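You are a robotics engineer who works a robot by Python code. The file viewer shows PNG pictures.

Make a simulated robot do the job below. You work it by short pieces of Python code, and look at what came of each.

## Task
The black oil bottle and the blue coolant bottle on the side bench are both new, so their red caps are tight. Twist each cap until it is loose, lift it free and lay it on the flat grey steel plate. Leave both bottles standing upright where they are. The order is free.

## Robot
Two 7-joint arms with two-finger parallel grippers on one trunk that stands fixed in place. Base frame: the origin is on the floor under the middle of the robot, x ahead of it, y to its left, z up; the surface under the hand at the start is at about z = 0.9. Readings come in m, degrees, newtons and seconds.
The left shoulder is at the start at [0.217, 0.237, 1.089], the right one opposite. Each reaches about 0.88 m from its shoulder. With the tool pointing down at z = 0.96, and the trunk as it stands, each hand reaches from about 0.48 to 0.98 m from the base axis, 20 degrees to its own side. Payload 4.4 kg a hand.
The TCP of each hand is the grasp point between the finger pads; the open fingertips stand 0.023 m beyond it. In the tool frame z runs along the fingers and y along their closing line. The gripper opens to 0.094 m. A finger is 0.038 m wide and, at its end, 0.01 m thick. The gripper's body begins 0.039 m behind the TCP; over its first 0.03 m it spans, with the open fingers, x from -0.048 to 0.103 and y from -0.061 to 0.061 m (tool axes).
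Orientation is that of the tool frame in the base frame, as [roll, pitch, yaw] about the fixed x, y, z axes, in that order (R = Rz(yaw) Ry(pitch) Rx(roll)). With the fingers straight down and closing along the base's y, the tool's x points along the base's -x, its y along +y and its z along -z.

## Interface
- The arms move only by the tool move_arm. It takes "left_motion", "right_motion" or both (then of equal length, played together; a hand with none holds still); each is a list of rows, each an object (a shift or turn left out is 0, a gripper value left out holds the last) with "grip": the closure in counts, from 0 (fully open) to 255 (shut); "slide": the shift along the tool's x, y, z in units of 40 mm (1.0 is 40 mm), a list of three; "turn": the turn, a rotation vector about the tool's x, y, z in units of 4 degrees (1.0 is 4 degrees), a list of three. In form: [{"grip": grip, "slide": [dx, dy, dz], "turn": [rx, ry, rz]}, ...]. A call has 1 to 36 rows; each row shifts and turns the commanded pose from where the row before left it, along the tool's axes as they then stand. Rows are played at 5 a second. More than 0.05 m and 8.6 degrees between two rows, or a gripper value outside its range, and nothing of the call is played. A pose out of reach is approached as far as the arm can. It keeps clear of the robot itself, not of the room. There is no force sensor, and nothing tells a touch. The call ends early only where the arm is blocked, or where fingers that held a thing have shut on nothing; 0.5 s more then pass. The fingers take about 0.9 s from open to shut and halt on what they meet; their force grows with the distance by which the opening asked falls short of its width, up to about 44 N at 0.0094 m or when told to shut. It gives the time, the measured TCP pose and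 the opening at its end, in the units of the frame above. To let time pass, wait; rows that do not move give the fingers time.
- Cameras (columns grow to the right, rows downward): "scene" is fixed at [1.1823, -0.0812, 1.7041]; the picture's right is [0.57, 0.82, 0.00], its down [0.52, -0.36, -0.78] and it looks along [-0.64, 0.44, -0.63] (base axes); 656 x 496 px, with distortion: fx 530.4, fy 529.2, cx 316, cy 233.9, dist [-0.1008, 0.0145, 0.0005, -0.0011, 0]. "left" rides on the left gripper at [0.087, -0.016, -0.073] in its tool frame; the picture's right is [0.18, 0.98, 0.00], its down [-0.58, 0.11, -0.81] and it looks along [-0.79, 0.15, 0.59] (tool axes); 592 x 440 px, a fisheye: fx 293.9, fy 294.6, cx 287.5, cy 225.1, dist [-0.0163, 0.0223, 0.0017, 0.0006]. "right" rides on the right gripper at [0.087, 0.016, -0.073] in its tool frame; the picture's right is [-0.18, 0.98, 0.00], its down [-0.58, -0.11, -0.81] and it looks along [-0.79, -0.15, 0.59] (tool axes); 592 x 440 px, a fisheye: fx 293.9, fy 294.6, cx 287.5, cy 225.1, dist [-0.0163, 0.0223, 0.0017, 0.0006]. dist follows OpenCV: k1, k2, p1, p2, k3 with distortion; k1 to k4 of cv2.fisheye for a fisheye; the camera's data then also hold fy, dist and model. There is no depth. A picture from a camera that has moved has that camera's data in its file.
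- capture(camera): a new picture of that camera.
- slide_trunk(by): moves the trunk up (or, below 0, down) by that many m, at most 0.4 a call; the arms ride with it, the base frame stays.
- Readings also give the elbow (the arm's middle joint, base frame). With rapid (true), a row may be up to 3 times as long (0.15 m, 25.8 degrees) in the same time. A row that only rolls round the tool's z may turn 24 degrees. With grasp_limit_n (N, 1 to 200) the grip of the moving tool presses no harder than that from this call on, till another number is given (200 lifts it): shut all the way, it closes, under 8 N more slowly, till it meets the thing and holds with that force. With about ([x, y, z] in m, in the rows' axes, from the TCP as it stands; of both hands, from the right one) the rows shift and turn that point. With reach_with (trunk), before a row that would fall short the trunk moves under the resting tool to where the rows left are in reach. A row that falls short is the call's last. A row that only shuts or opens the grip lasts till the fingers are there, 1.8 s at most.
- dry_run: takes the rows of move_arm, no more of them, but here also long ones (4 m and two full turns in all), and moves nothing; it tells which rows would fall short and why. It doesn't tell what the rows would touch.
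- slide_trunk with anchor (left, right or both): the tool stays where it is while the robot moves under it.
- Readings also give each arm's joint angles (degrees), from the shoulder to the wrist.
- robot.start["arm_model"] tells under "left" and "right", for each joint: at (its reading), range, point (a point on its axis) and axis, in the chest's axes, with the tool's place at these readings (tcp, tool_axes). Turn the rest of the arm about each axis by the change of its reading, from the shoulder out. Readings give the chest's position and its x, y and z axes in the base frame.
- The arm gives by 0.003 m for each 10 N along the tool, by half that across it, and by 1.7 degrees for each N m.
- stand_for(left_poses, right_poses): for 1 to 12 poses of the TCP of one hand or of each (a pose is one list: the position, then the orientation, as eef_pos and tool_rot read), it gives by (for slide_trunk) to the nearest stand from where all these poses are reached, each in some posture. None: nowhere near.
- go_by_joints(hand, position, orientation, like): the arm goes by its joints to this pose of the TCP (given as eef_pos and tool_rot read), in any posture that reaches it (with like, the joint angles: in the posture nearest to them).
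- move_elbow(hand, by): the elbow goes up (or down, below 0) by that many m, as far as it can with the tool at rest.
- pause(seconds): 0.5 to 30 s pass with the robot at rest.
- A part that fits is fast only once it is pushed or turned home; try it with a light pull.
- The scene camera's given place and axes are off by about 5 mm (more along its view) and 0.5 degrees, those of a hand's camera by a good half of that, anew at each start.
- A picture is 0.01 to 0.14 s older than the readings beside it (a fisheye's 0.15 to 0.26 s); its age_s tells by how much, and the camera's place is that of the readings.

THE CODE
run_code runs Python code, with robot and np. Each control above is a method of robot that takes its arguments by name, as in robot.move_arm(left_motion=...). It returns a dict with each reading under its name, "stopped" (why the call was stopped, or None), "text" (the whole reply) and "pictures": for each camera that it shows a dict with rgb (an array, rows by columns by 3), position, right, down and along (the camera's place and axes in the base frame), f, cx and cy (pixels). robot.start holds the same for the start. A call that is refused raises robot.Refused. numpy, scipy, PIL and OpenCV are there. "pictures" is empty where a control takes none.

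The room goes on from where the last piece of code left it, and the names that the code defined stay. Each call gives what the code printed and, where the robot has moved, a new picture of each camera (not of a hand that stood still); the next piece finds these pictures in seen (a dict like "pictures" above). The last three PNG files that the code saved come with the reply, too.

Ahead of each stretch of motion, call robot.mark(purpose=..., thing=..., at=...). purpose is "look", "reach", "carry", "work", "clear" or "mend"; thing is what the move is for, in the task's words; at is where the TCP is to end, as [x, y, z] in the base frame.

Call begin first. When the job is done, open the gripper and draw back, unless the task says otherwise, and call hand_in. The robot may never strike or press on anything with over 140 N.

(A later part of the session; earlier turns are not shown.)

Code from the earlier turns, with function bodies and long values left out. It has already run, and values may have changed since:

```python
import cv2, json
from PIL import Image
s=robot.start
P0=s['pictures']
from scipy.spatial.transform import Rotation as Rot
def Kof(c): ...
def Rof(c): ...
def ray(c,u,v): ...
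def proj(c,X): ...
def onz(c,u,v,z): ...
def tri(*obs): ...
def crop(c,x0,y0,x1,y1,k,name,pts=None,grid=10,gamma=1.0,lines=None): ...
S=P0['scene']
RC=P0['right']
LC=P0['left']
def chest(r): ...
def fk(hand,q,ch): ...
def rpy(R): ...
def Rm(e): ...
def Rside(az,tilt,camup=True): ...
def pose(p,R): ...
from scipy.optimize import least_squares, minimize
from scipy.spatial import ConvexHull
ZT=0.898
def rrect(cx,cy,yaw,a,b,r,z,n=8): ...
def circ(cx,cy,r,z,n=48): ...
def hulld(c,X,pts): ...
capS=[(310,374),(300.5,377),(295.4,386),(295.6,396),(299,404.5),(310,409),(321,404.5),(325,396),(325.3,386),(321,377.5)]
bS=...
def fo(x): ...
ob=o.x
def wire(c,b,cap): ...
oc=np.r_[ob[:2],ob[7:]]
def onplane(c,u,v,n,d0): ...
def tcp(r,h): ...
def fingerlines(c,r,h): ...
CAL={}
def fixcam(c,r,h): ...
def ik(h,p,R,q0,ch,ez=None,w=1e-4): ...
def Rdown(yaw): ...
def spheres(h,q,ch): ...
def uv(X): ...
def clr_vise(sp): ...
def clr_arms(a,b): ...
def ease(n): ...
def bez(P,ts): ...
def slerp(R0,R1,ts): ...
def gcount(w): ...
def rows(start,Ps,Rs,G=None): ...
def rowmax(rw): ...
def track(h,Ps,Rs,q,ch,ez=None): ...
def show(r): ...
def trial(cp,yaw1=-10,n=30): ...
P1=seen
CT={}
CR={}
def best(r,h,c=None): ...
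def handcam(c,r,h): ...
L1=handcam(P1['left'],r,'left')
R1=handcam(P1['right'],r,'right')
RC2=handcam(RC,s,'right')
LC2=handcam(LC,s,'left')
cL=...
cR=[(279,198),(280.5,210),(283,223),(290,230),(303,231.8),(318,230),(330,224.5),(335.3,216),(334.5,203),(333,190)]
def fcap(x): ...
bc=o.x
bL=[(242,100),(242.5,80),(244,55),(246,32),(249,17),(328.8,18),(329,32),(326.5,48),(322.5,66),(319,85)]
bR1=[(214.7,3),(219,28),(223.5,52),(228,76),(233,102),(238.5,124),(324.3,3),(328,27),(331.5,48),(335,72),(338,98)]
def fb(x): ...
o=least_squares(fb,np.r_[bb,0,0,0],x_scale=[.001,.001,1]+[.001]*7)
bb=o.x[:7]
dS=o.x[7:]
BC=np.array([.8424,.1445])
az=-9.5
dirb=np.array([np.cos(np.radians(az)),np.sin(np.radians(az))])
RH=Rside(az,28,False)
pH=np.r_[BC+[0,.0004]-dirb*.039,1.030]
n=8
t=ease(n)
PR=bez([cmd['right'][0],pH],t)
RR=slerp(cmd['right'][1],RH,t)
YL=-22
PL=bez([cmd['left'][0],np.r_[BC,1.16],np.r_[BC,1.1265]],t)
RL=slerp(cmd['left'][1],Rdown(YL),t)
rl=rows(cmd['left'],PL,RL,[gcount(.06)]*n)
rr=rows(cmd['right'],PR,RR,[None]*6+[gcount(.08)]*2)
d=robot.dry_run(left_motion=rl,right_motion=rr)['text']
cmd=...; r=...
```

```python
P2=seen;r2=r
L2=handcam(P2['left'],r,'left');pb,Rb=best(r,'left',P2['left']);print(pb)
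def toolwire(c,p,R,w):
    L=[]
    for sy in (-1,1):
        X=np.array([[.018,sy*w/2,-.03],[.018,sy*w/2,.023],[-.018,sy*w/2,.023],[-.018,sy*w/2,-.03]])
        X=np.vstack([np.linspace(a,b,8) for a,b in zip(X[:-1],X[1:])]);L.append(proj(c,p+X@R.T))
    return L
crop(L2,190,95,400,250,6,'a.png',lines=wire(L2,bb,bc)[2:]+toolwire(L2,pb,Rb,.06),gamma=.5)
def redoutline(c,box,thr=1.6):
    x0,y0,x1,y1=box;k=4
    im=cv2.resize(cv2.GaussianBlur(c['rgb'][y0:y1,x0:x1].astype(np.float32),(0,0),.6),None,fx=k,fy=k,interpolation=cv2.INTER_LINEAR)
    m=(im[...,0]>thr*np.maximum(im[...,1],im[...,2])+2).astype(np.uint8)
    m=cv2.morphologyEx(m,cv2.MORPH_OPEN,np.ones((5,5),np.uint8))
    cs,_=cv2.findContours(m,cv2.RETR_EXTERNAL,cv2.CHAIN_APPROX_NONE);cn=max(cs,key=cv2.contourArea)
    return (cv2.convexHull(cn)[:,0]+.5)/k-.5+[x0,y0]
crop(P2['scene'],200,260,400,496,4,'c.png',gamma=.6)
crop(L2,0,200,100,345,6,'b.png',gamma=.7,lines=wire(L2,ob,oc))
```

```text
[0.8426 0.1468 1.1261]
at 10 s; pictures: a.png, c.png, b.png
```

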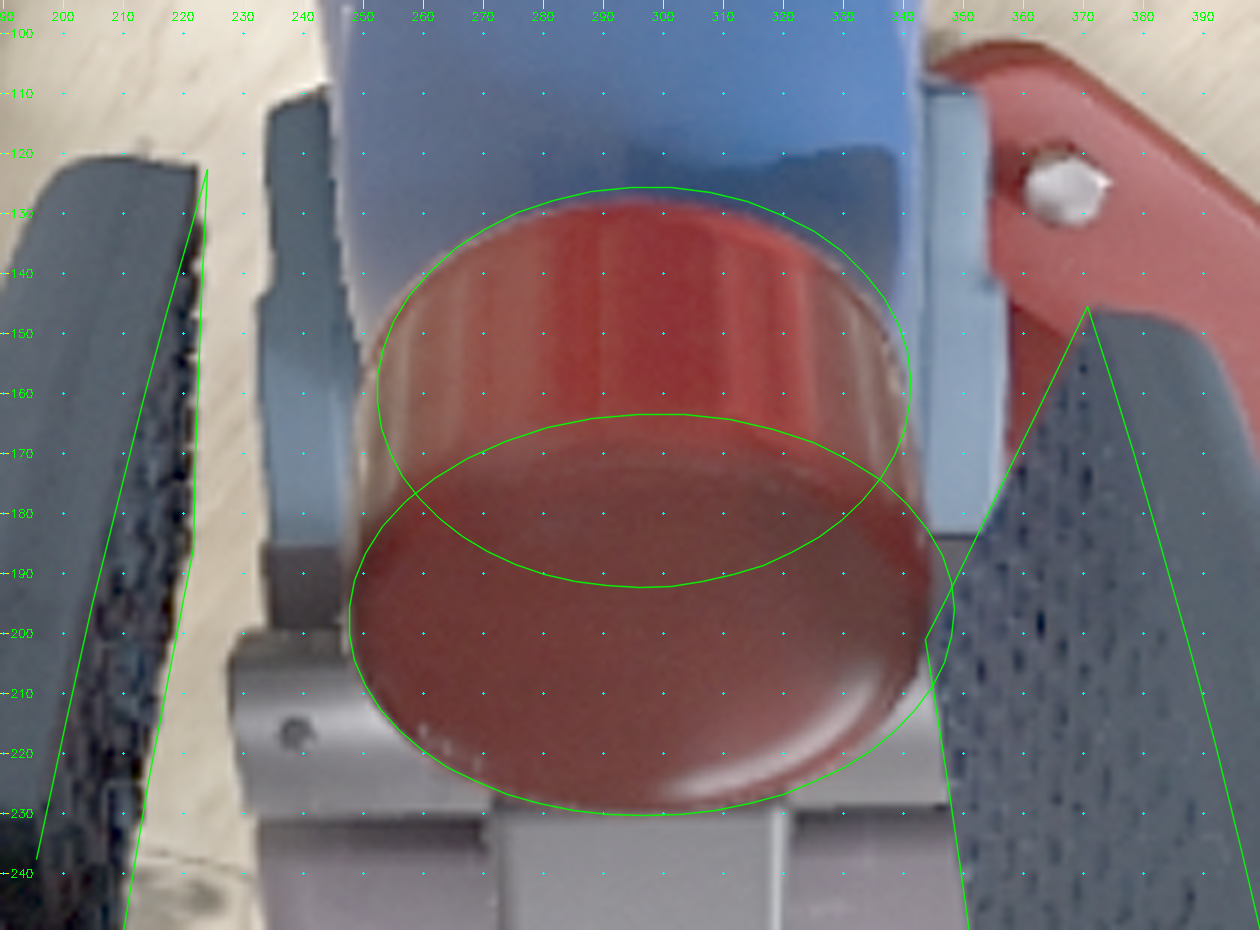

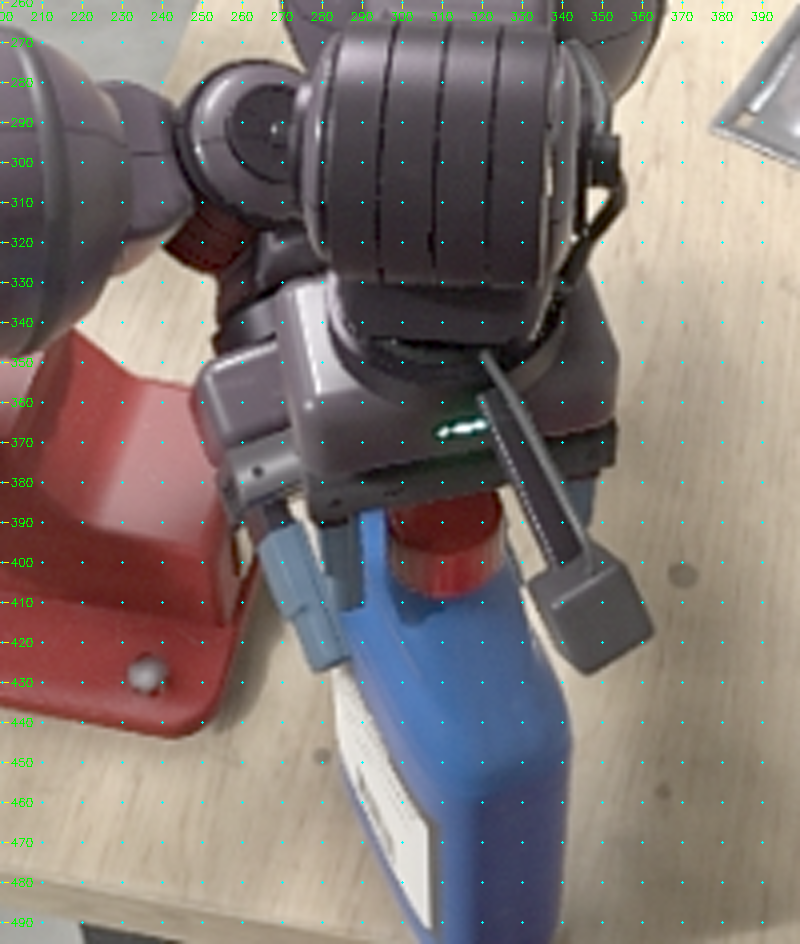

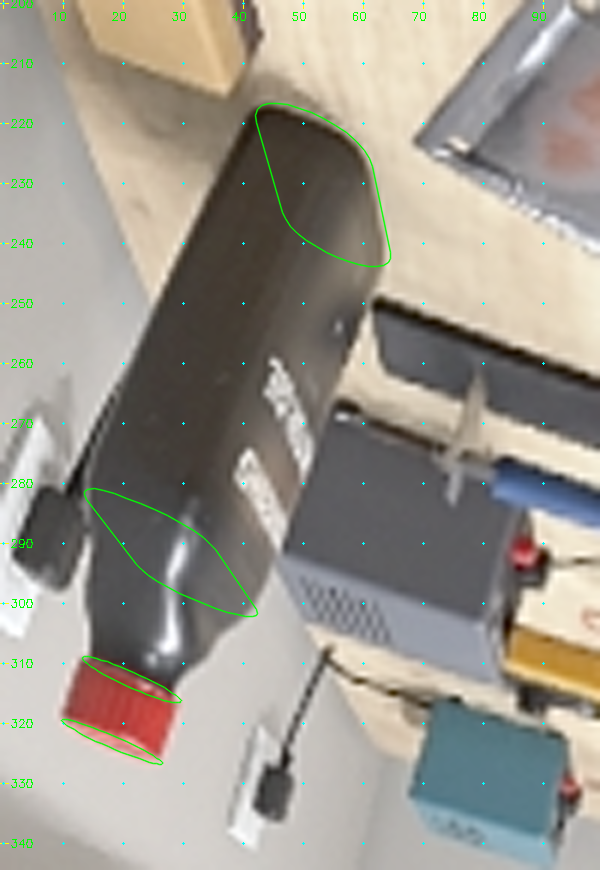

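```python
cmd['left']=(pb,cmd['left'][1]);pC=np.array([.8423,.1451,1.1261])
robot.mark(purpose='work',thing='red cap of the blue coolant bottle',at=[float(v) for v in pC])
def twist(p,y0,dy,n,rise=0.):
    t=ease(n);return np.array([p+[0,0,rise*k] for k in t]),[Rdown(y0+dy*k) for k in t]
rl=rows(cmd['left'],[pC],[Rdown(YL)],[gcount(.045)])+[{'grip':255}]
PL,RL=twist(pC,YL,20,5,0.0002)
rl+=rows((pC,Rdown(YL)),PL,RL)
r=robot.move_arm(left_motion=rl);show(r);YL+=20;cmd['left']=(PL[-1],RL[-1]);print(YL,cmd['left'][0])
```

```text
t 11.8 stopped None
left [0.842  0.1448 1.1257] [-179.9, 0.0, -2.1] w 0.0386 q [133.5, 49.9, -78.1, 58.4, 101.6, -102.4, -143.0] elbow [0.5617, 0.3312, 1.2067]
right [0.8027 0.1514 1.0311] [180.0, 62.0, 170.8] w 0.0565 q [138.9, 21.7, -98.3, 76.9, -131.6, 80.9, -75.7] elbow [0.5686, -0.1476, 1.1956]
chest [0.1689, 0.0012, 1.0889]
-2 [0.8423 0.1451 1.1263]
at 12 s; pictures: scene, left
```

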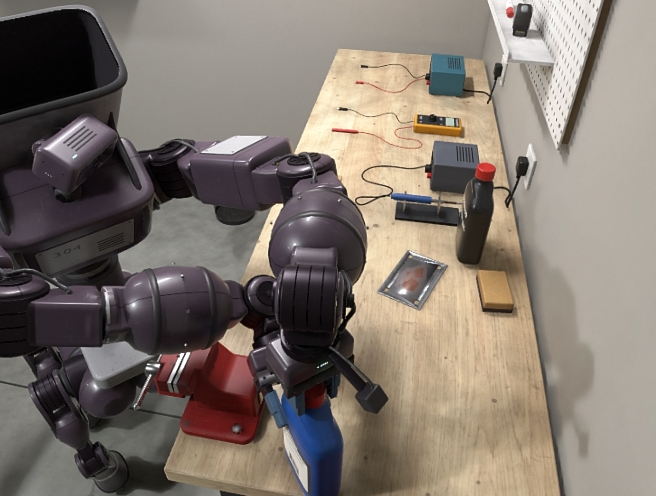

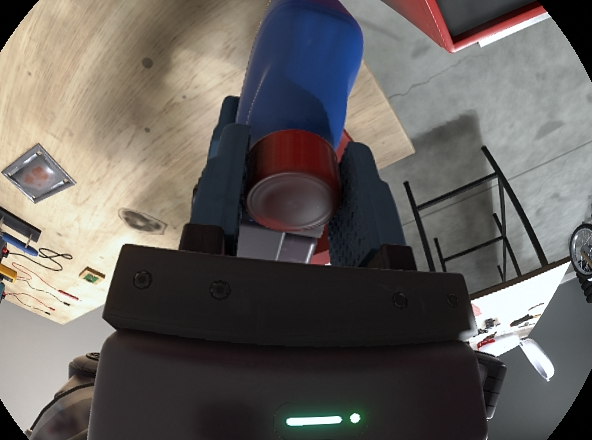

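```python
P3=seen
p=cmd['left'][0]
PL,RL=twist(p,YL,306,21,0.)
rl=[{'turn':x['turn']} for x in rows(cmd['left'],PL,RL)]
for x in rl: x['turn'][0]=x['turn'][1]=0.
d=robot.dry_run(left_motion=rl)['text'];print(d,rowmax(rl))
if 'every row' in d:
    r=robot.move_arm(left_motion=rl);show(r);YL+=306;cmd['left']=(PL[-1],RL[-1]);print(YL,best(r,'left')[0])
```

```text
every row is in reach (np.float64(0.0), np.float64(16.56))
t 16.3 stopped None
left [0.8422 0.1452 1.1291] [-179.9, -0.1, -55.7] w 0.0386 q [144.0, 50.1, -100.4, 58.4, 117.2, -93.5, 160.4] elbow [0.5481, 0.3227, 1.2539]
right [0.8025 0.1513 1.0311] [179.9, 62.0, 170.4] w 0.0565 q [139.1, 21.6, -98.3, 76.9, -131.5, 81.3, -75.6] elbow [0.5713, -0.1483, 1.1971]
chest [0.1685, 0.0005, 1.0884]
304 [0.8424 0.1453 1.1287]
at 16 s; pictures: scene, left
```

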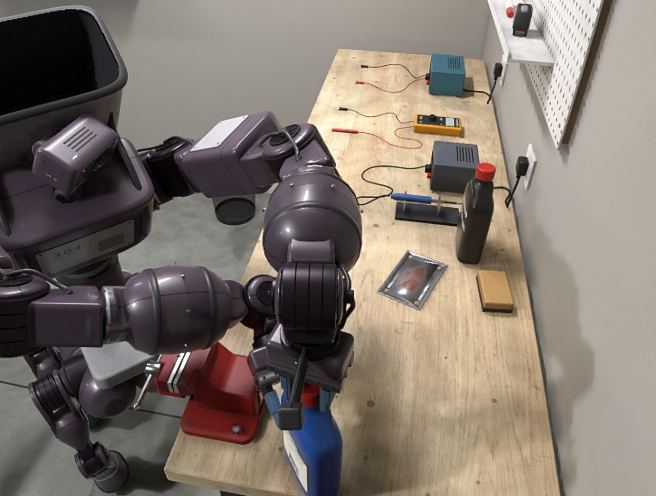

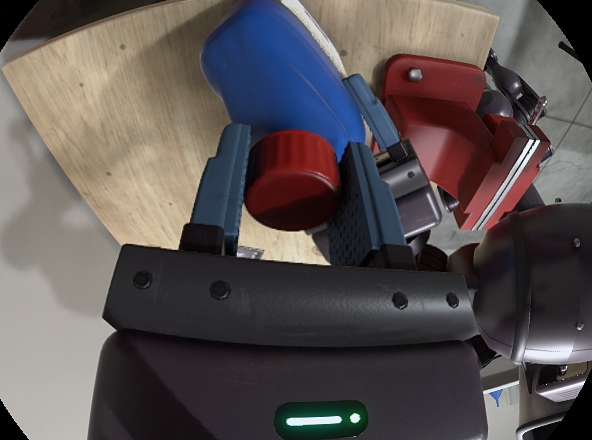

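```python
P4=dict(seen);P4['right']=robot.capture(camera='right')['pictures']['right'];r4=r
robot.mark(purpose='work',thing='red cap of the blue coolant bottle',at=[.8423,.1451,1.134])
r=robot.move_arm(left_motion=[{'slide':[0,0,-.1]},{'slide':[0,0,-.1]}]);show(r);cmd['left']=(cmd['left'][0]+[0,0,.008],cmd['left'][1])
P5={k:robot.capture(camera=k)['pictures'][k] for k in ('scene','left','right')}
print(cmd['left'][0],best(r,'left',P5['left'])[0],best(r4,'right',P4['right'])[0],best(r,'right',P5['right'])[0])
def pair(a,b,box,k,name,gamma=.6):
    x0,y0,x1,y1=box;A=a['rgb'][y0:y1,x0:x1];B=b['rgb'][y0:y1,x0:x1]
    g=lambda im:(255*(im/255.)**gamma).astype(np.uint8)
    D=np.clip(128+3*(B.astype(int)-A),0,255).astype(np.uint8)
    Image.fromarray(cv2.resize(np.hstack([g(A),g(B),D]),None,fx=k,fy=k,interpolation=cv2.INTER_CUBIC)).save(name)
pair(P4['scene'],P5['scene'],(260,370,360,496),5,'a.png');pair(P4['left'],P5['left'],(190,0,420,250),2,'b.png');pair(P4['right'],P5['right'],(70,0,470,270),1.2,'c.png')
```

```text
t 17.0 stopped None
left [0.843  0.1457 1.133 ] [-179.9, -0.1, -55.8] w 0.0386 q [144.5, 49.7, -101.3, 57.8, 118.0, -93.5, 159.8] elbow [0.5448, 0.3215, 1.2585]
right [0.8027 0.1513 1.0312] [179.9, 61.8, 170.4] w 0.0565 q [138.8, 21.5, -98.3, 76.7, -131.4, 81.2, -75.6] elbow [0.5688, -0.1498, 1.196]
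chest [0.1696, -0.0007, 1.0892]
[0.8423 0.1451 1.1343] [0.8435 0.1445 1.1337] [0.8025 0.1516 1.0311] [0.8033 0.1511 1.031 ]
at 17 s; pictures: scene, left, a.png, b.png, c.png
```

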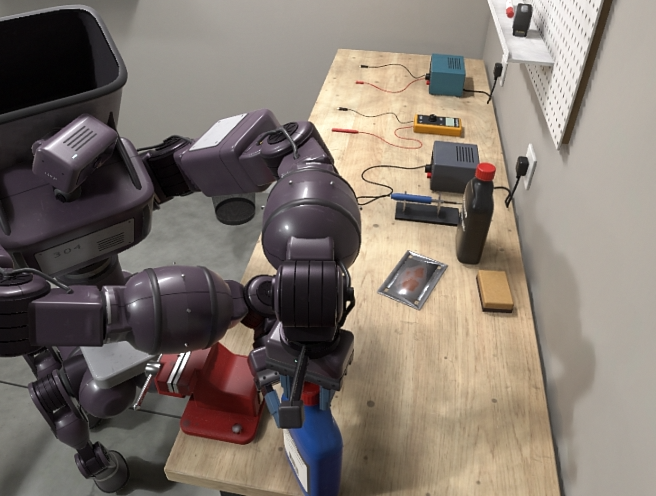

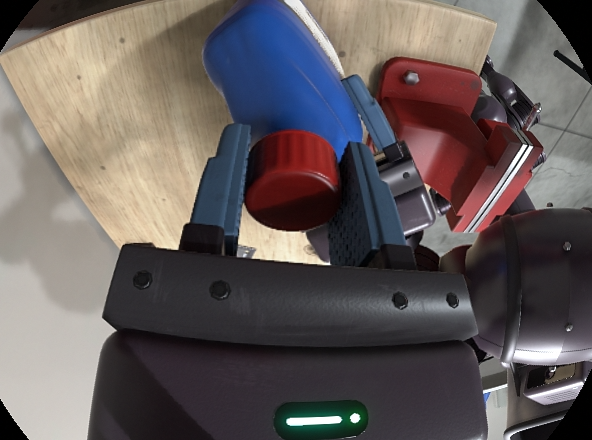

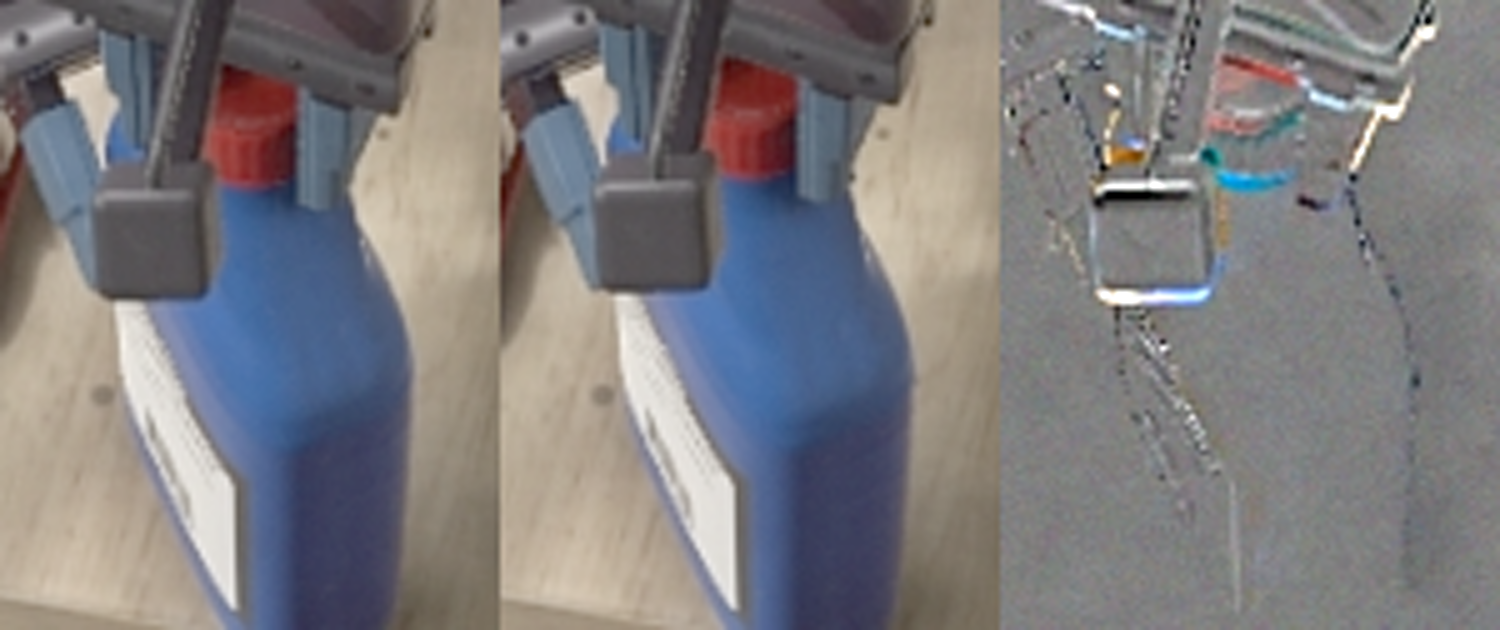

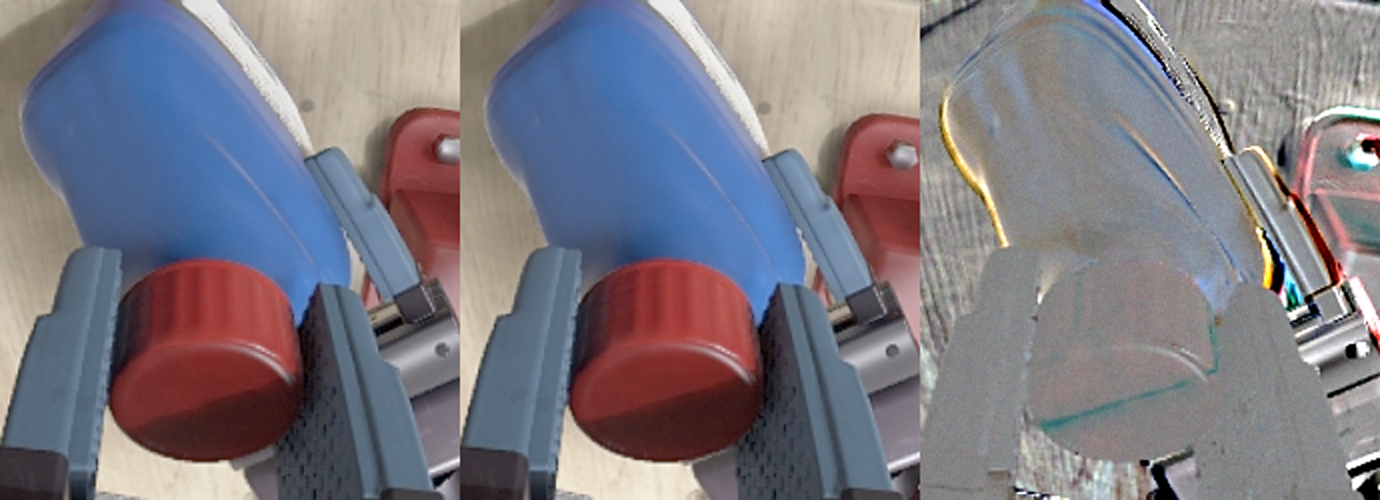

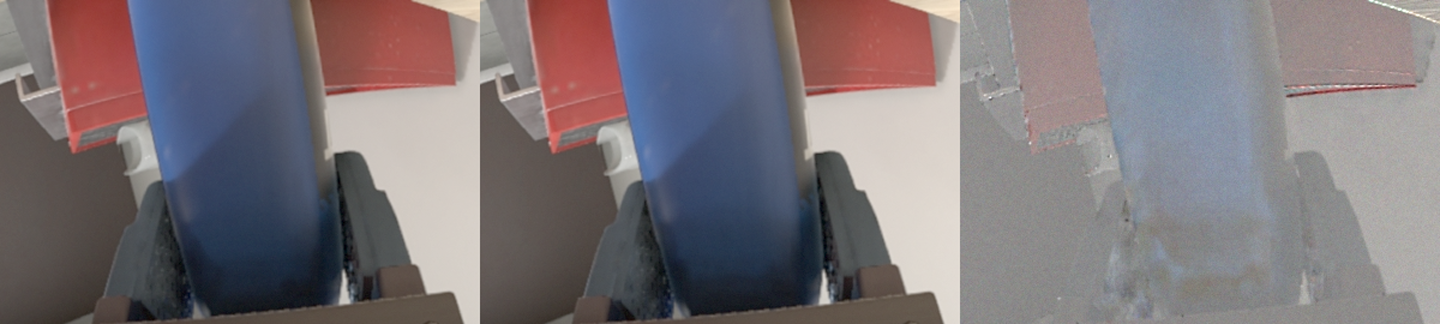

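```python
Sx=dict(S);Sx['position']=S['position']+dS
crop(L2,60,180,150,255,9,'a.png');crop(L1,35,140,125,215,9,'b.png')
ch=chest(r)
plA=np.array([.625,.542]);plB=np.array([.597,.606])
p0=cmd['left'][0];n=30;t=ease(n)
up=np.array([p0+[0,0,z] for z in (.005,.014,.026)])
PL=np.vstack([up,bez([up[-1],up[-1]+[0,0,.07],[.78,.36,1.2],np.r_[plA,1.13],np.r_[plA,.965]],np.r_[0.25*np.arange(1,n+1)/n*(2-np.arange(1,n+1)/n)+0.75*t])])
Y1=114
RL=[Rdown(YL)]*3+[Rdown(YL+(Y1-YL)*k) for k in t]
pBack=np.array([.70,.150,1.12])
tR=np.r_[np.zeros(15),ease(14),np.ones(4)]
PR=bez([cmd['right'][0],cmd['right'][0]+np.r_[-dirb*.07,.05],pBack],tR);RR=[cmd['right'][1]]*33
GR=[None]*5+[0]*28
QL=track('left',PL,RL,r['left_joint angles'],ch);QR=track('right',PR,RR,r['right_joint angles'],ch)
for i in range(0,33,2):
    a,b=spheres('left',QL[i][0],ch),spheres('right',QR[i][0],ch)
    print(i,PL[i].round(3),QL[i][0].round(0),round(QL[i][1],4),a[0][3].round(2),clr_arms(a,b),round(clr_vise(b),3))
rl=rows(cmd['left'],PL,RL);rr=rows(cmd['right'],PR,RR,GR);print(rowmax(rl),robot.dry_run(left_motion=rl,right_motion=rr)['text'])
q,e=ik('left',np.array([.608,.748,1.126]),Rdown(114),QL[-1][0],ch);print(q,e)
```

```text
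0 [0.842 0.145 1.139] [ 145.   50. -101.   58.  118.  -94.  160.] 0.0 [0.55 0.32 1.26] (np.float64(0.037), (16, 11)) 0.009
2 [0.842 0.145 1.16 ] [ 146.   49. -101.   55.  119.  -96.  158.] 0.0 [0.54 0.32 1.27] (np.float64(0.052), (16, 11)) 0.009
4 [0.838 0.158 1.183] [ 148.   50. -100.   54.  118.  -99.  153.] 0.0 [0.54 0.32 1.28] (np.float64(0.067), (16, 11)) 0.009
6 [0.824 0.197 1.195] [ 148.   56.  -99.   59.  117. -100.  141.] 0.0 [0.52 0.36 1.28] (np.float64(0.067), (16, 9)) 0.009
8 [0.805 0.242 1.195] [ 148.   63.  -98.   66.  116. -101.  126.] 0.0 [0.51 0.4  1.28] (np.float64(0.071), (16, 10)) 0.009
10 [0.785 0.285 1.19 ] [ 148.   70.  -97.   72.  114. -101.  111.] 0.0 [0.48 0.44 1.27] (np.float64(0.092), (16, 8)) 0.009
12 [0.764 0.325 1.18 ] [ 147.   77.  -96.   77.  113. -101.   96.] 0.0 [0.46 0.47 1.26] (np.float64(0.105), (15, 8)) 0.009
14 [0.744 0.363 1.168] [ 145.   83.  -96.   81.  111. -101.   80.] 0.0 [0.44 0.5  1.25] (np.float64(0.104), (15, 8)) 0.009
16 [0.723 0.398 1.154] [ 144.   88.  -95.   85.  110. -101.   63.] 0.0 [0.41 0.53 1.24] (np.float64(0.118), (17, 10)) 0.009
18 [0.703 0.431 1.136] [ 142.   94.  -95.   89.  109. -100.   47.] 0.0 [0.38 0.55 1.23] (np.float64(0.128), (17, 10)) 0.016
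20 [0.684 0.461 1.116] [141.  99. -96.  92. 107. -99.  30.] 0.0 [0.36 0.56 1.22] (np.float64(0.147), (17, 10)) 0.033
22 [0.666 0.488 1.093] [139. 103. -96.  94. 106. -97.  13.] 0.0 [0.33 0.57 1.21] (np.float64(0.175), (17, 10)) 0.044
24 [0.65  0.51  1.066] [137. 107. -98.  96. 105. -94.  -4.] 0.0 [0.31 0.58 1.2 ] (np.float64(0.197), (11, 10)) 0.039
26 [0.637 0.527 1.036] [ 134.  109. -100.   98.  104.  -90.  -20.] 0.0 [0.3  0.59 1.19] (np.float64(0.222), (11, 10)) 0.041
28 [0.628 0.538 1.003] [ 132.  111. -102.   99.  103.  -85.  -36.] 0.0 [0.29 0.59 1.19] (np.float64(0.247), (11, 10)) 0.044
30 [0.625 0.542 0.975] [ 130.  111. -105.  100.  103.  -81.  -48.] 0.0 [0.29 0.59 1.19] (np.float64(0.256), (8, 10)) 0.044
32 [0.625 0.542 0.965] [ 129.  111. -105.  100.  103.  -79.  -52.] 0.0 [0.29 0.59 1.19] (np.float64(0.257), (8, 10)) 0.044
(np.float64(0.0245), np.float64(7.2)) every row is in reach
[ 138.1973  105.8269  -98.3962   53.197    98.4252 -103.7709  -90.3044] 3.602710767074327e-06
at 17 s; pictures: scene, a.png, b.png
```

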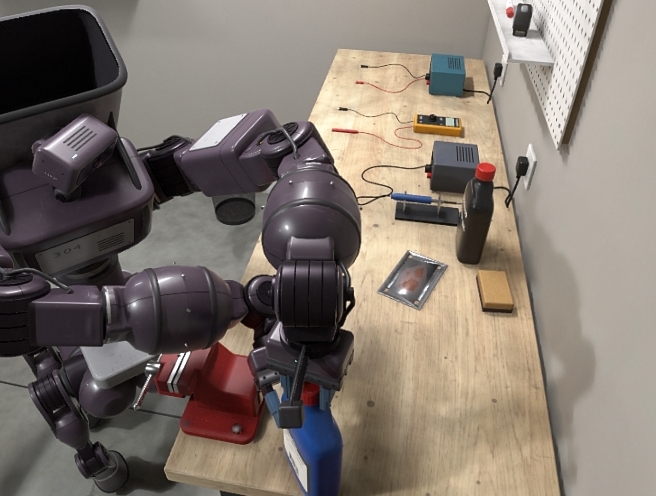

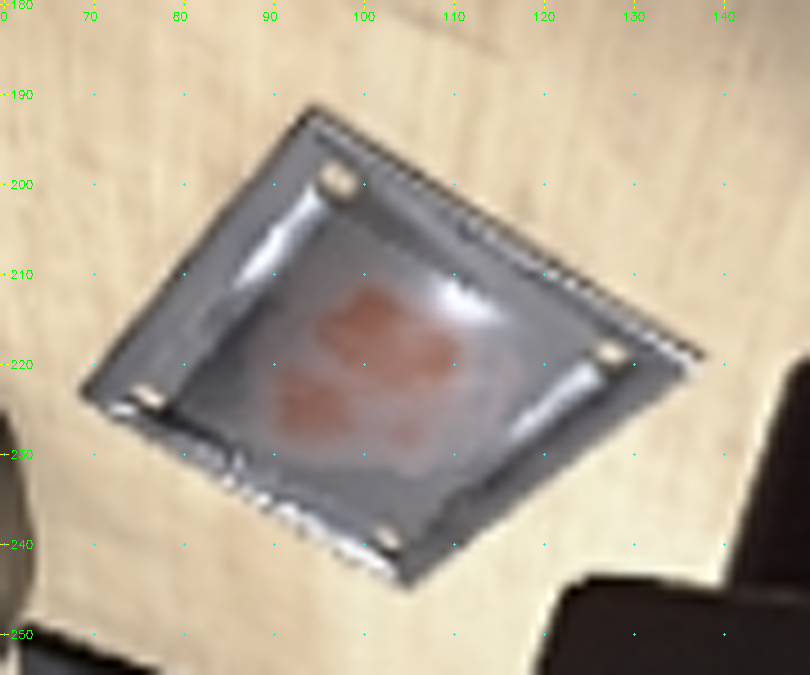

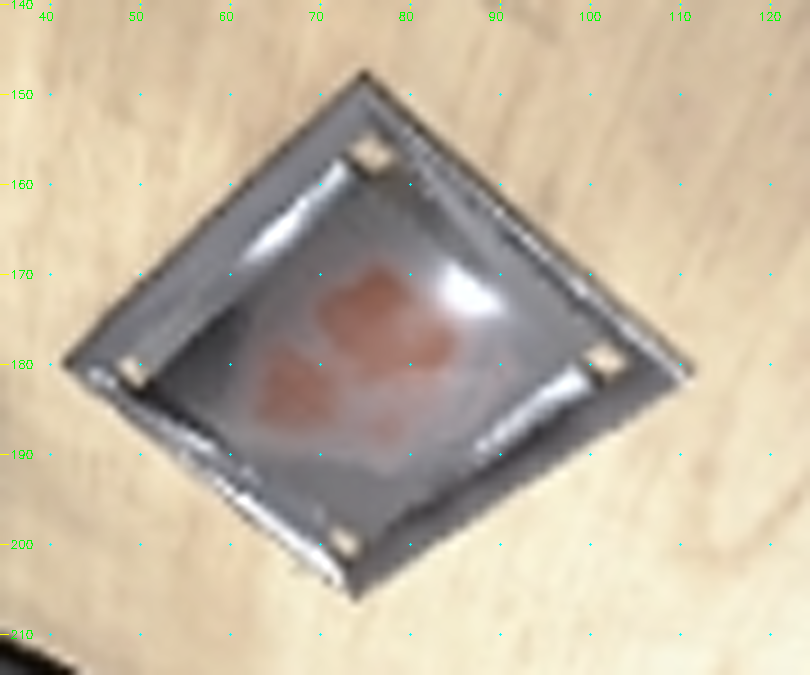

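```python
pc=[tri((Sx,376.8,291),(LC2,238.5,131),(L2,138,219.3),(L1,111.7,181)),tri((Sx,418.8,310),(LC2,255.5,170),(L2,94.5,191),(L1,75,147.5)),tri((Sx,447.8,265),(LC2,335,157),(L2,68.3,223),(L1,41,180)),tri((Sx,407.5,249.5),(LC2,328,113.7),(L2,104.8,245.3),(L1,74,206.5))]
for p in pc: print(p)
PC=np.mean([p[0] for p in pc],0);pd=(pc[3][0]+pc[2][0]-pc[0][0]-pc[1][0])[:2];pd/=np.linalg.norm(pd);print(PC,pd)
assert np.linalg.norm(PC[:2]-[.611,.574])<.01
plA=PC[:2]-.038*pd;plB=PC[:2]+.024*pd
PL=np.vstack([up,bez([up[-1],up[-1]+[0,0,.07],[.78,.36,1.2],np.r_[plA,1.13],np.r_[plA,.955]],np.r_[0.25*np.arange(1,n+1)/n*(2-np.arange(1,n+1)/n)+0.75*t])])
rl=rows(cmd['left'],PL,RL)
robot.mark(purpose='carry',thing='red cap of the blue coolant bottle, to the steel plate',at=[float(v) for v in PL[-1]])
r=robot.move_arm(left_motion=rl,right_motion=rr);show(r);YL=Y1
cmd={'left':(PL[-1],RL[-1]),'right':(PR[-1],RR[-1])};print(cmd['left'][0])
```

```text
(array([0.5984, 0.4799, 0.9007]), [0.0029, 0.0018, 0.0023, 0.0027])
(array([0.6891, 0.5189, 0.9   ]), [0.0025, 0.0006, 0.0015, 0.0029])
(array([0.6265, 0.6653, 0.9018]), [0.0021, 0.0021, 0.0026, 0.0043])
(array([0.5349, 0.6259, 0.9024]), [0.0024, 0.0027, 0.0019, 0.0038])
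[0.6122 0.5725 0.9012] [-0.396   0.9182]
t 23.9 stopped None
left [0.6274 0.5363 0.9546] [179.9, -0.1, 114.2] w 0.0386 q [120.0, 109.6, -97.8, 100.6, 102.7, -77.6, -51.1] elbow [0.2897, 0.5934, 1.1831]
right [0.6985 0.1512 1.1213] [-179.8, 61.7, 170.6] w 0.0939 q [148.4, 26.5, -92.0, 93.6, -123.2, 94.4, -71.9] elbow [0.548, -0.1668, 1.2663]
chest [0.1693, -0.0007, 1.0892]
[0.6273 0.5376 0.955 ]
at 24 s; pictures: scene, right, left
```

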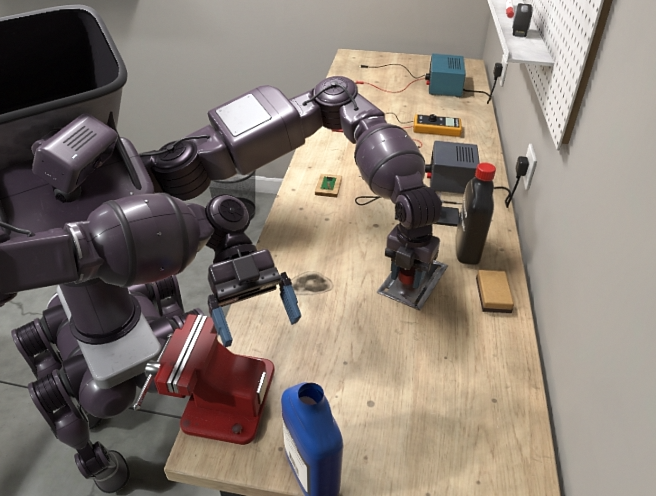

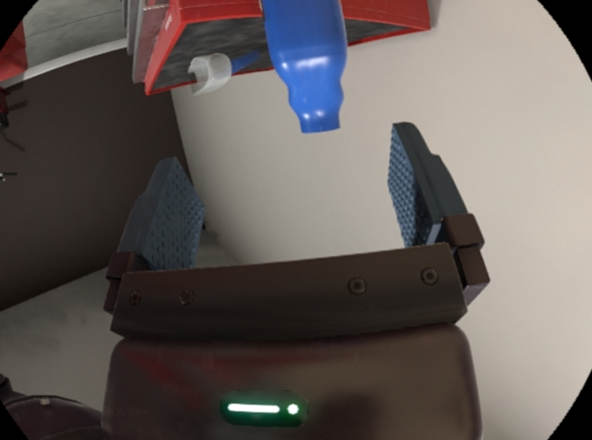

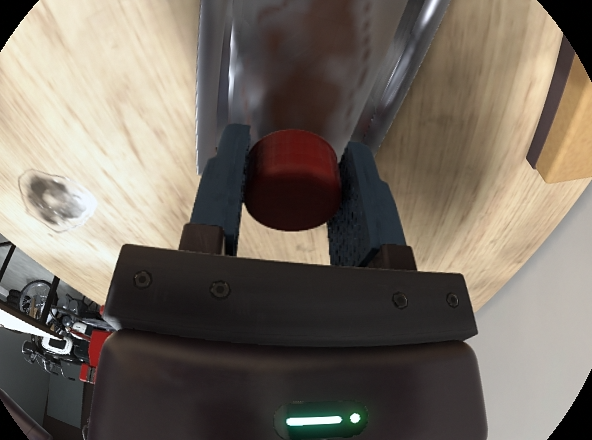

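```python
P6=seen;L6=handcam(P6['left'],r,'left');print(best(r,'left',P6['left'])[0])
t=ease(5);PL=bez([cmd['left'][0],np.r_[plA,.9268]],t);RL=[cmd['left'][1]]*5
robot.mark(purpose='carry',thing='red cap of the blue coolant bottle, onto the steel plate',at=[float(v) for v in PL[-1]])
r=robot.move_arm(left_motion=rows(cmd['left'],PL,RL));show(r);cmd['left']=(PL[-1],RL[-1])
P7={k:robot.capture(camera=k)['pictures'][k] for k in ('scene','left')}
print(cmd['left'][0],best(r,'left',P7['left'])[0])
crop(P7['scene'],360,230,470,320,8,'a.png',gamma=.6,grid=0);pair(P6['left'],P7['left'],(190,60,420,250),2,'b.png')
```

```text
[0.6274 0.5365 0.9549]
t 25.3 stopped None
left [0.6293 0.5372 0.9268] [179.9, -0.1, 114.2] w 0.0386 q [117.2, 108.5, -99.0, 100.5, 102.2, -73.4, -50.9] elbow [0.2966, 0.5934, 1.1813]
right [0.6984 0.1512 1.1214] [-179.8, 61.7, 170.6] w 0.0939 q [148.4, 26.5, -92.0, 93.6, -123.2, 94.4, -71.9] elbow [0.548, -0.1668, 1.2663]
chest [0.1693, -0.0007, 1.0893]
[0.6273 0.5376 0.9268] [0.629  0.5362 0.9272]
at 25 s; pictures: scene, left, a.png, b.png
```

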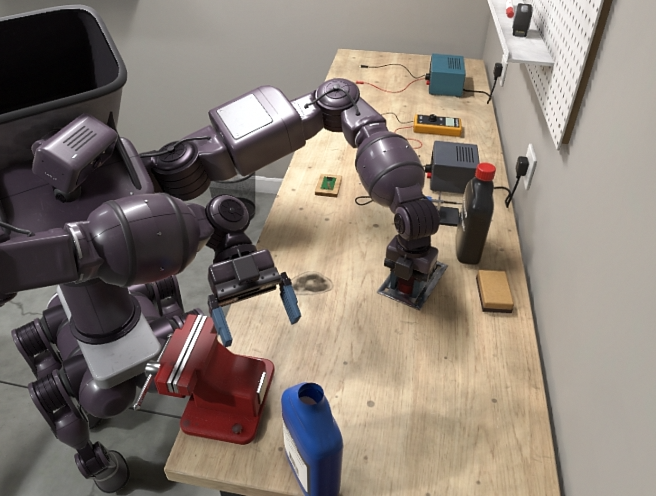

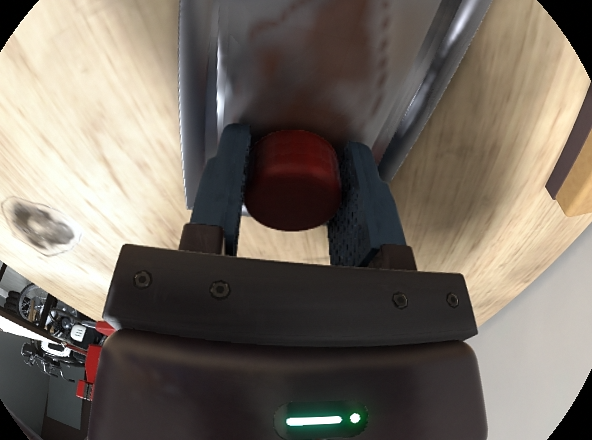

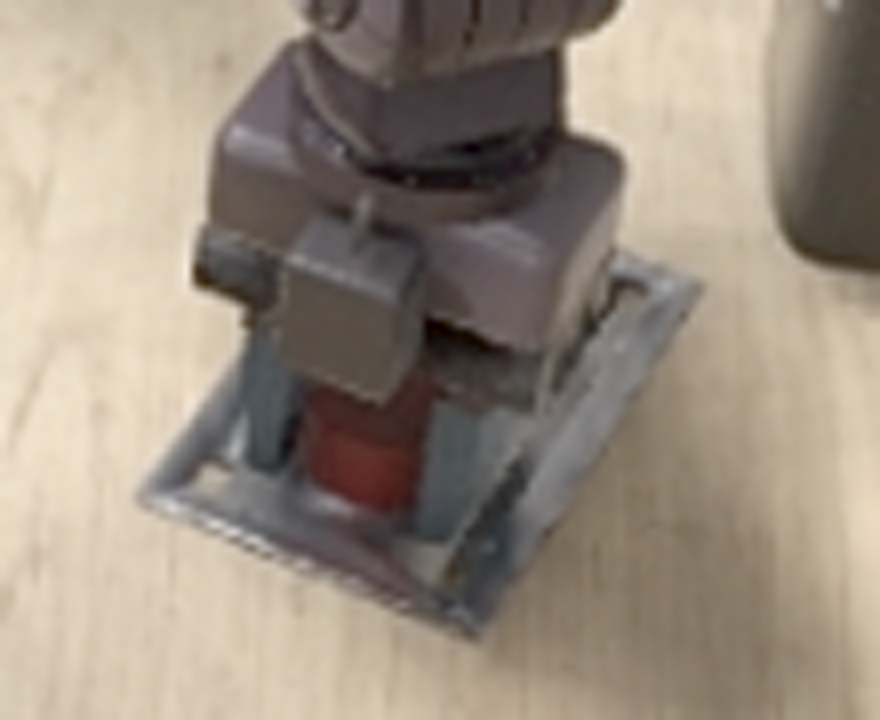

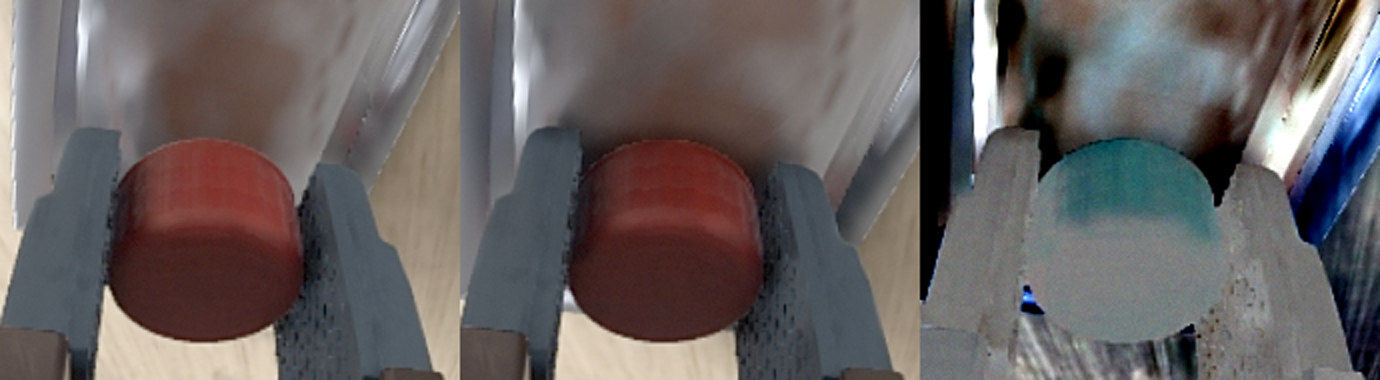

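```python
r7=r
crop(S,470,0,630,220,5,'a.png',gamma=1.2);crop(L2,0,270,110,420,7,'b.png',gamma=1.0);crop(L1,0,230,110,420,6,'c.png',gamma=.8)
```

```text
at 25 s; pictures: a.png, b.png, c.png
```

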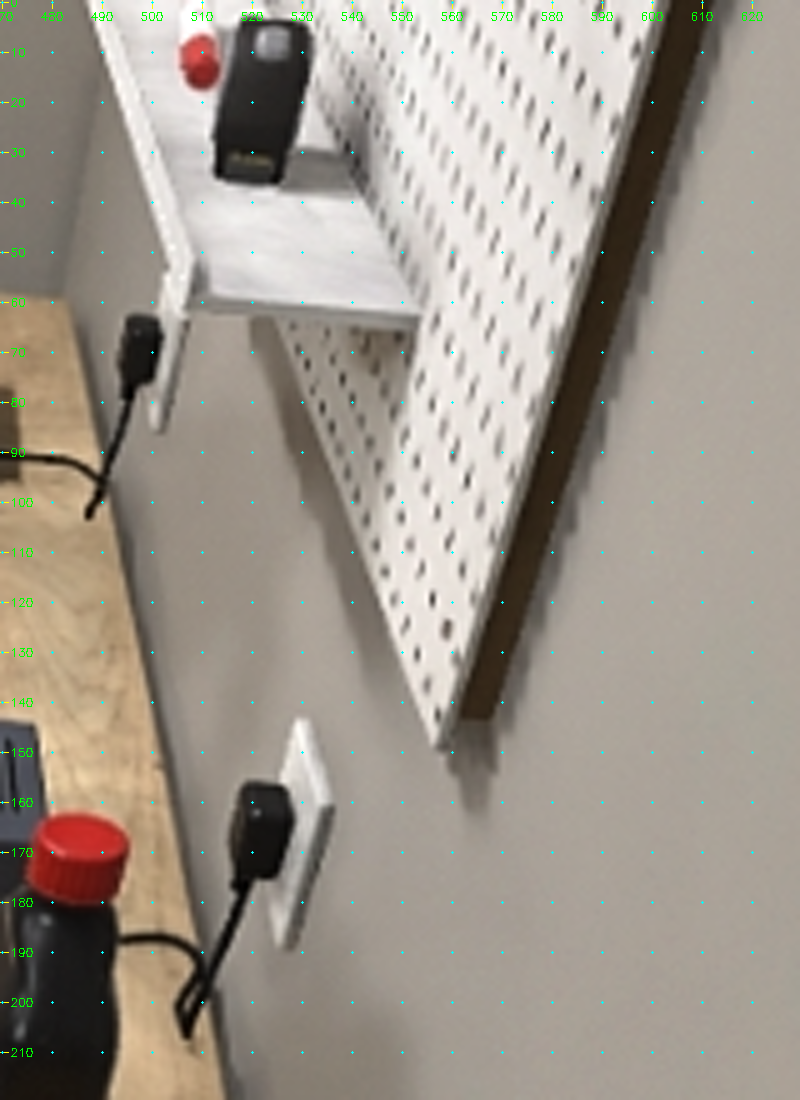

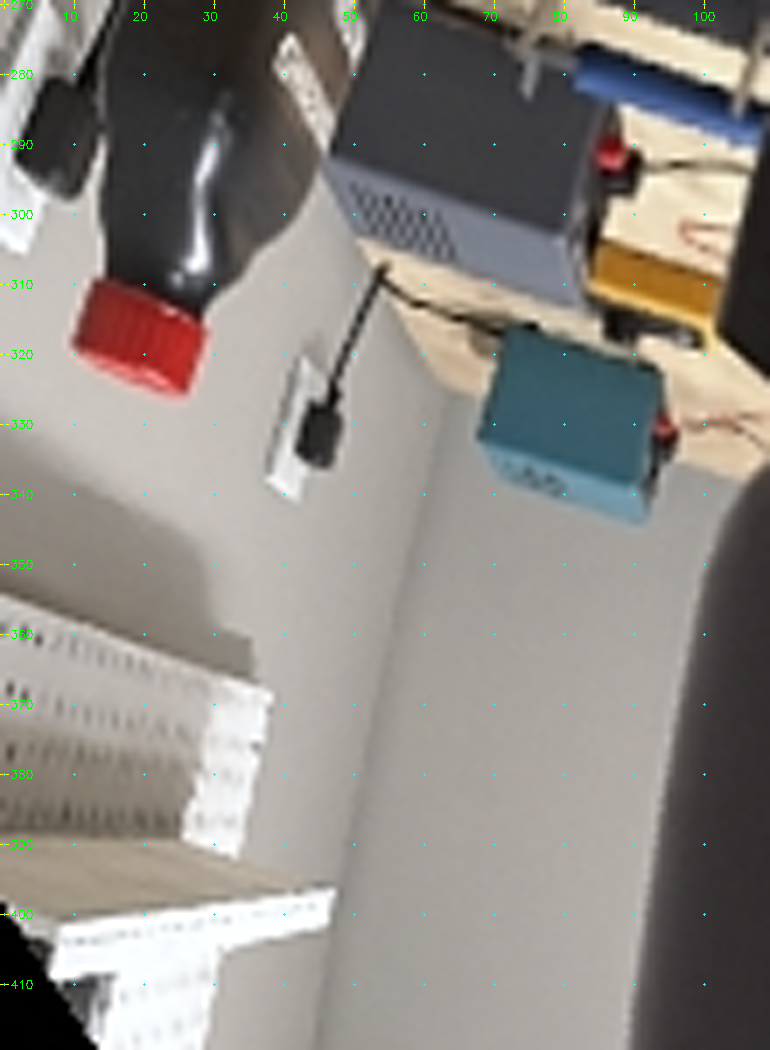

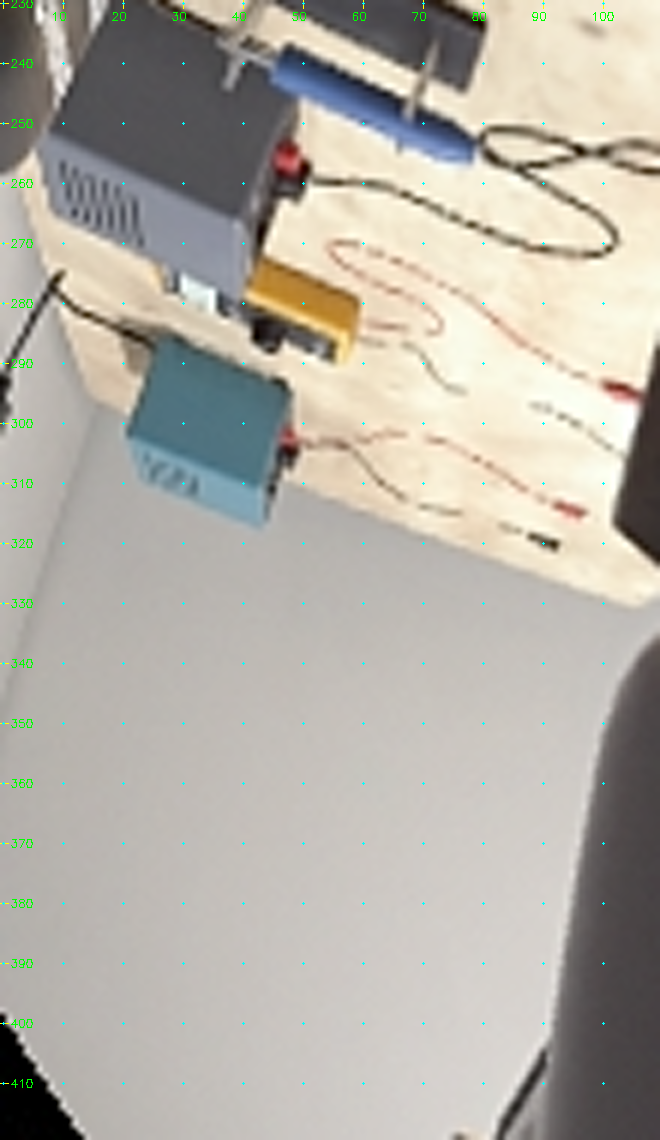

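```python
for nm,a,b in [('plug',(521.5,165),(8,289)),('outlet top',(529,143),(3,305.5)),('kink',(487.5,103.5),(54.3,307.3)),('far plug',(497,69),(45,331)),('bench corner',(483,59.5),(64,326)),('shelf near bottom',(504,62),(7.5,402)),('shelf lip top',(506,51),(6.5,409)),('oil cap mid',(485,171.5),(19.3,317.5))]:
    X,e=tri((Sx,*a),(L2,*b));print(nm,X,e,'uvz',uv(X)[0])
def line_uz(obs):
    A=[];b=[]
    for c,u_,v_ in obs:
        o,d=ray(c,u_,v_);o=uv(o)[0];d=uv(d)[0];n_=np.array([d[2],-d[0]]);n_/=np.linalg.norm(n_);A.append(n_);b.append(n_@o[[0,2]])
    x=np.linalg.lstsq(np.array(A),np.array(b),rcond=None)[0];return x,np.array(A)@x-b
print('peg lower edge',line_uz([(Sx,556.5,149),(Sx,525,64),(Sx,540,105),(L2,0,354.5),(L2,20,361.5),(L2,38,368)]))
print('shelf back edge',line_uz([(Sx,554,62),(Sx,540,35),(L2,0,389),(L2,25,389.5)]))
print('bench back',line_uz([(Sx,558,494),(Sx,530,305),(Sx,507,190),(LC2,240,250),(LC2,355,210),(RC2,464,200)]))
print('oil',uv([.609,.746,1.12]),'scene cam',uv(Sx['position']))
for u0 in (1.06,1.07,1.08):
    print(u0,[uv(onplane(Sx,*p,[2**-.5,2**-.5,0],u0))[0] for p in [(556.5,149),(600,0),(554,62)]])
```

```text
plug [0.5566 0.9722 1.0248] [0.0029, 0.0029] uvz [1.081  0.2939 1.0248]
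outlet top [0.5368 1.0112 1.0662] [0.0022, 0.0022] uvz [1.0946 0.3354 1.0662]
kink [0.0978 1.4149 0.896 ] [0.0036, 0.0036] uvz [1.0696 0.9314 0.896 ]
far plug [0.0935 1.4387 1.0181] [0.0057, 0.0057] uvz [1.0835 0.9512 1.0181]
bench corner [-0.2177  1.7453  0.8943] [0.0028, 0.0028] uvz [1.0801 1.388  0.8943]
shelf near bottom [0.5206 0.8613 1.2998] [0.0034, 0.0034] uvz [0.9772 0.2409 1.2998]
shelf lip top [0.5124 0.8731 1.3188] [0.004, 0.004] uvz [0.9797 0.2551 1.3188]
oil cap mid [0.607  0.7512 1.111 ] [0.0014, 0.0014] uvz [0.9603 0.102  1.111 ]
peg lower edge (array([1.0808, 1.195 ]), array([ 0.0009, -0.0004, -0.0005,  0.0016, -0.0007, -0.0009]))
shelf back edge (array([1.0841, 1.2989]), array([ 0.0005, -0.0005,  0.0004, -0.0004]))
bench back (array([1.083 , 0.8951]), array([ 0.0017,  0.0032, -0.0036, -0.0091,  0.0032,  0.0048]))
oil [[0.9581 0.0969 1.12  ]] scene cam [[ 0.7786 -0.8894  1.7049]]
1.06 [array([1.06  , 0.0077, 1.2316]), array([1.06  , 0.0085, 1.4974]), array([1.06  , 0.1811, 1.3317])]
1.07 [array([1.07  , 0.0396, 1.2148]), array([1.07  , 0.0404, 1.49  ]), array([1.07  , 0.2191, 1.3185])]
1.08 [array([1.08  , 0.0715, 1.1979]), array([1.08  , 0.0724, 1.4826]), array([1.08  , 0.2572, 1.3052])]
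at 25 s; pictures: none, as the robot has not moved
```

```python
OC=np.array([.6085,.7475]);ch=chest(r)
def handpts(p,R,h='left',w=.062):
    sy=-.016 if h=='left' else .016;B=[((-.048,-.061,-.11),(.045,.061,-.039)),((.04,sy-.016,-.10),(.104,sy+.016,-.055)),((-.019,w/2,-.039),(.019,w/2+.014,.023)),((-.019,-w/2-.014,-.039),(.019,-w/2,.023))]
    X=np.vstack([np.stack(np.meshgrid(*[np.linspace(a[k],b[k],7) for k in range(3)]),-1).reshape(-1,3) for a,b in B]);return p+X@R.T
def clr_bottle(X,c,yaw):
    Y=(X-np.r_[c,0])@Rot.from_euler('z',yaw,degrees=True).as_matrix()
    d=[np.linalg.norm(Y-np.clip(Y,(-a,-b,.9),(a,b,z)),axis=1).min() for a,b,z in [(.063,.03,1.07),(.045,.028,1.09)]]
    d.append(np.hypot(np.maximum(np.hypot(Y[:,0],Y[:,1])-.0195,0),np.maximum(Y[:,2]-1.1235,0)).min());return min(d)
p0=cmd['left'][0];n=17;t=ease(n)
PL=bez([p0,p0+[0,0,.13],[.625,.55,1.2],[.613,.66,1.2],np.r_[OC,1.172]],t);Y1=62
RL=[Rdown(YL+(Y1-YL)*k) for k in np.clip((t-.15)/.85,0,1)]
print([round(clr_bottle(handpts(p,R),OC,-43),3) for p,R in zip(PL,RL)],max(uv(handpts(p,R))[:,0].max() for p,R in zip(PL,RL)));print(PL[:4])
rl=rows(cmd['left'],PL,RL);d=robot.dry_run(left_motion=rl)['text'];print(d,rowmax(rl),track('left',PL,RL,r['left_joint angles'],ch)[-1])
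if 'every row' in d and min(clr_bottle(handpts(p,R),OC,-43) for p,R in zip(PL,RL))>.02:
    robot.mark(purpose='clear',thing='red cap of the blue coolant bottle',at=[float(v) for v in p0])
    r=robot.move_arm(left_motion=[{'grip':gcount(.062)}]);print(r['left_gripper_width'],r['left_eef_pos'])
    robot.mark(purpose='reach',thing='red cap of the black oil bottle',at=[float(v) for v in PL[-1]])
    r=robot.move_arm(left_motion=rl);show(r);cmd['left']=(PL[-1],RL[-1]);YL=Y1
```

```text
[np.float64(0.07), np.float64(0.07), np.float64(0.07), np.float64(0.064), np.float64(0.058), np.float64(0.056), np.float64(0.065), np.float64(0.074), np.float64(0.081), np.float64(0.091), np.float64(0.086), np.float64(0.069), np.float64(0.05), np.float64(0.037), np.float64(0.032), np.float64(0.029), np.float64(0.028)] 1.0582924899091142
[[0.6273 0.5376 0.9324]
 [0.6272 0.5378 0.949 ]
 [0.6271 0.5385 0.9754]
 [0.6269 0.5402 1.0032]]
every row is in reach (np.float64(0.0278), np.float64(4.22)) (array([ 133.2341,  102.3502,  -83.5355,   46.5481,   91.0642, -111.4517, -144.9523]), np.float64(1.5675661437477714e-06))
0.0617 [0.6293, 0.5372, 0.9267]
t 29.9 stopped None
left [0.6094 0.7461 1.1713] [179.9, 0.2, 61.9] w 0.0617 q [135.0, 102.0, -85.2, 45.9, 91.3, -111.5, -145.2] elbow [0.3391, 0.5724, 1.2079]
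right [0.6983 0.1513 1.1216] [-179.8, 61.7, 170.6] w 0.0939 q [148.6, 26.5, -91.9, 93.6, -123.1, 94.5, -72.0] elbow [0.5465, -0.1656, 1.2671]
chest [0.168, 0.0012, 1.0881]
at 30 s; pictures: scene, left
```

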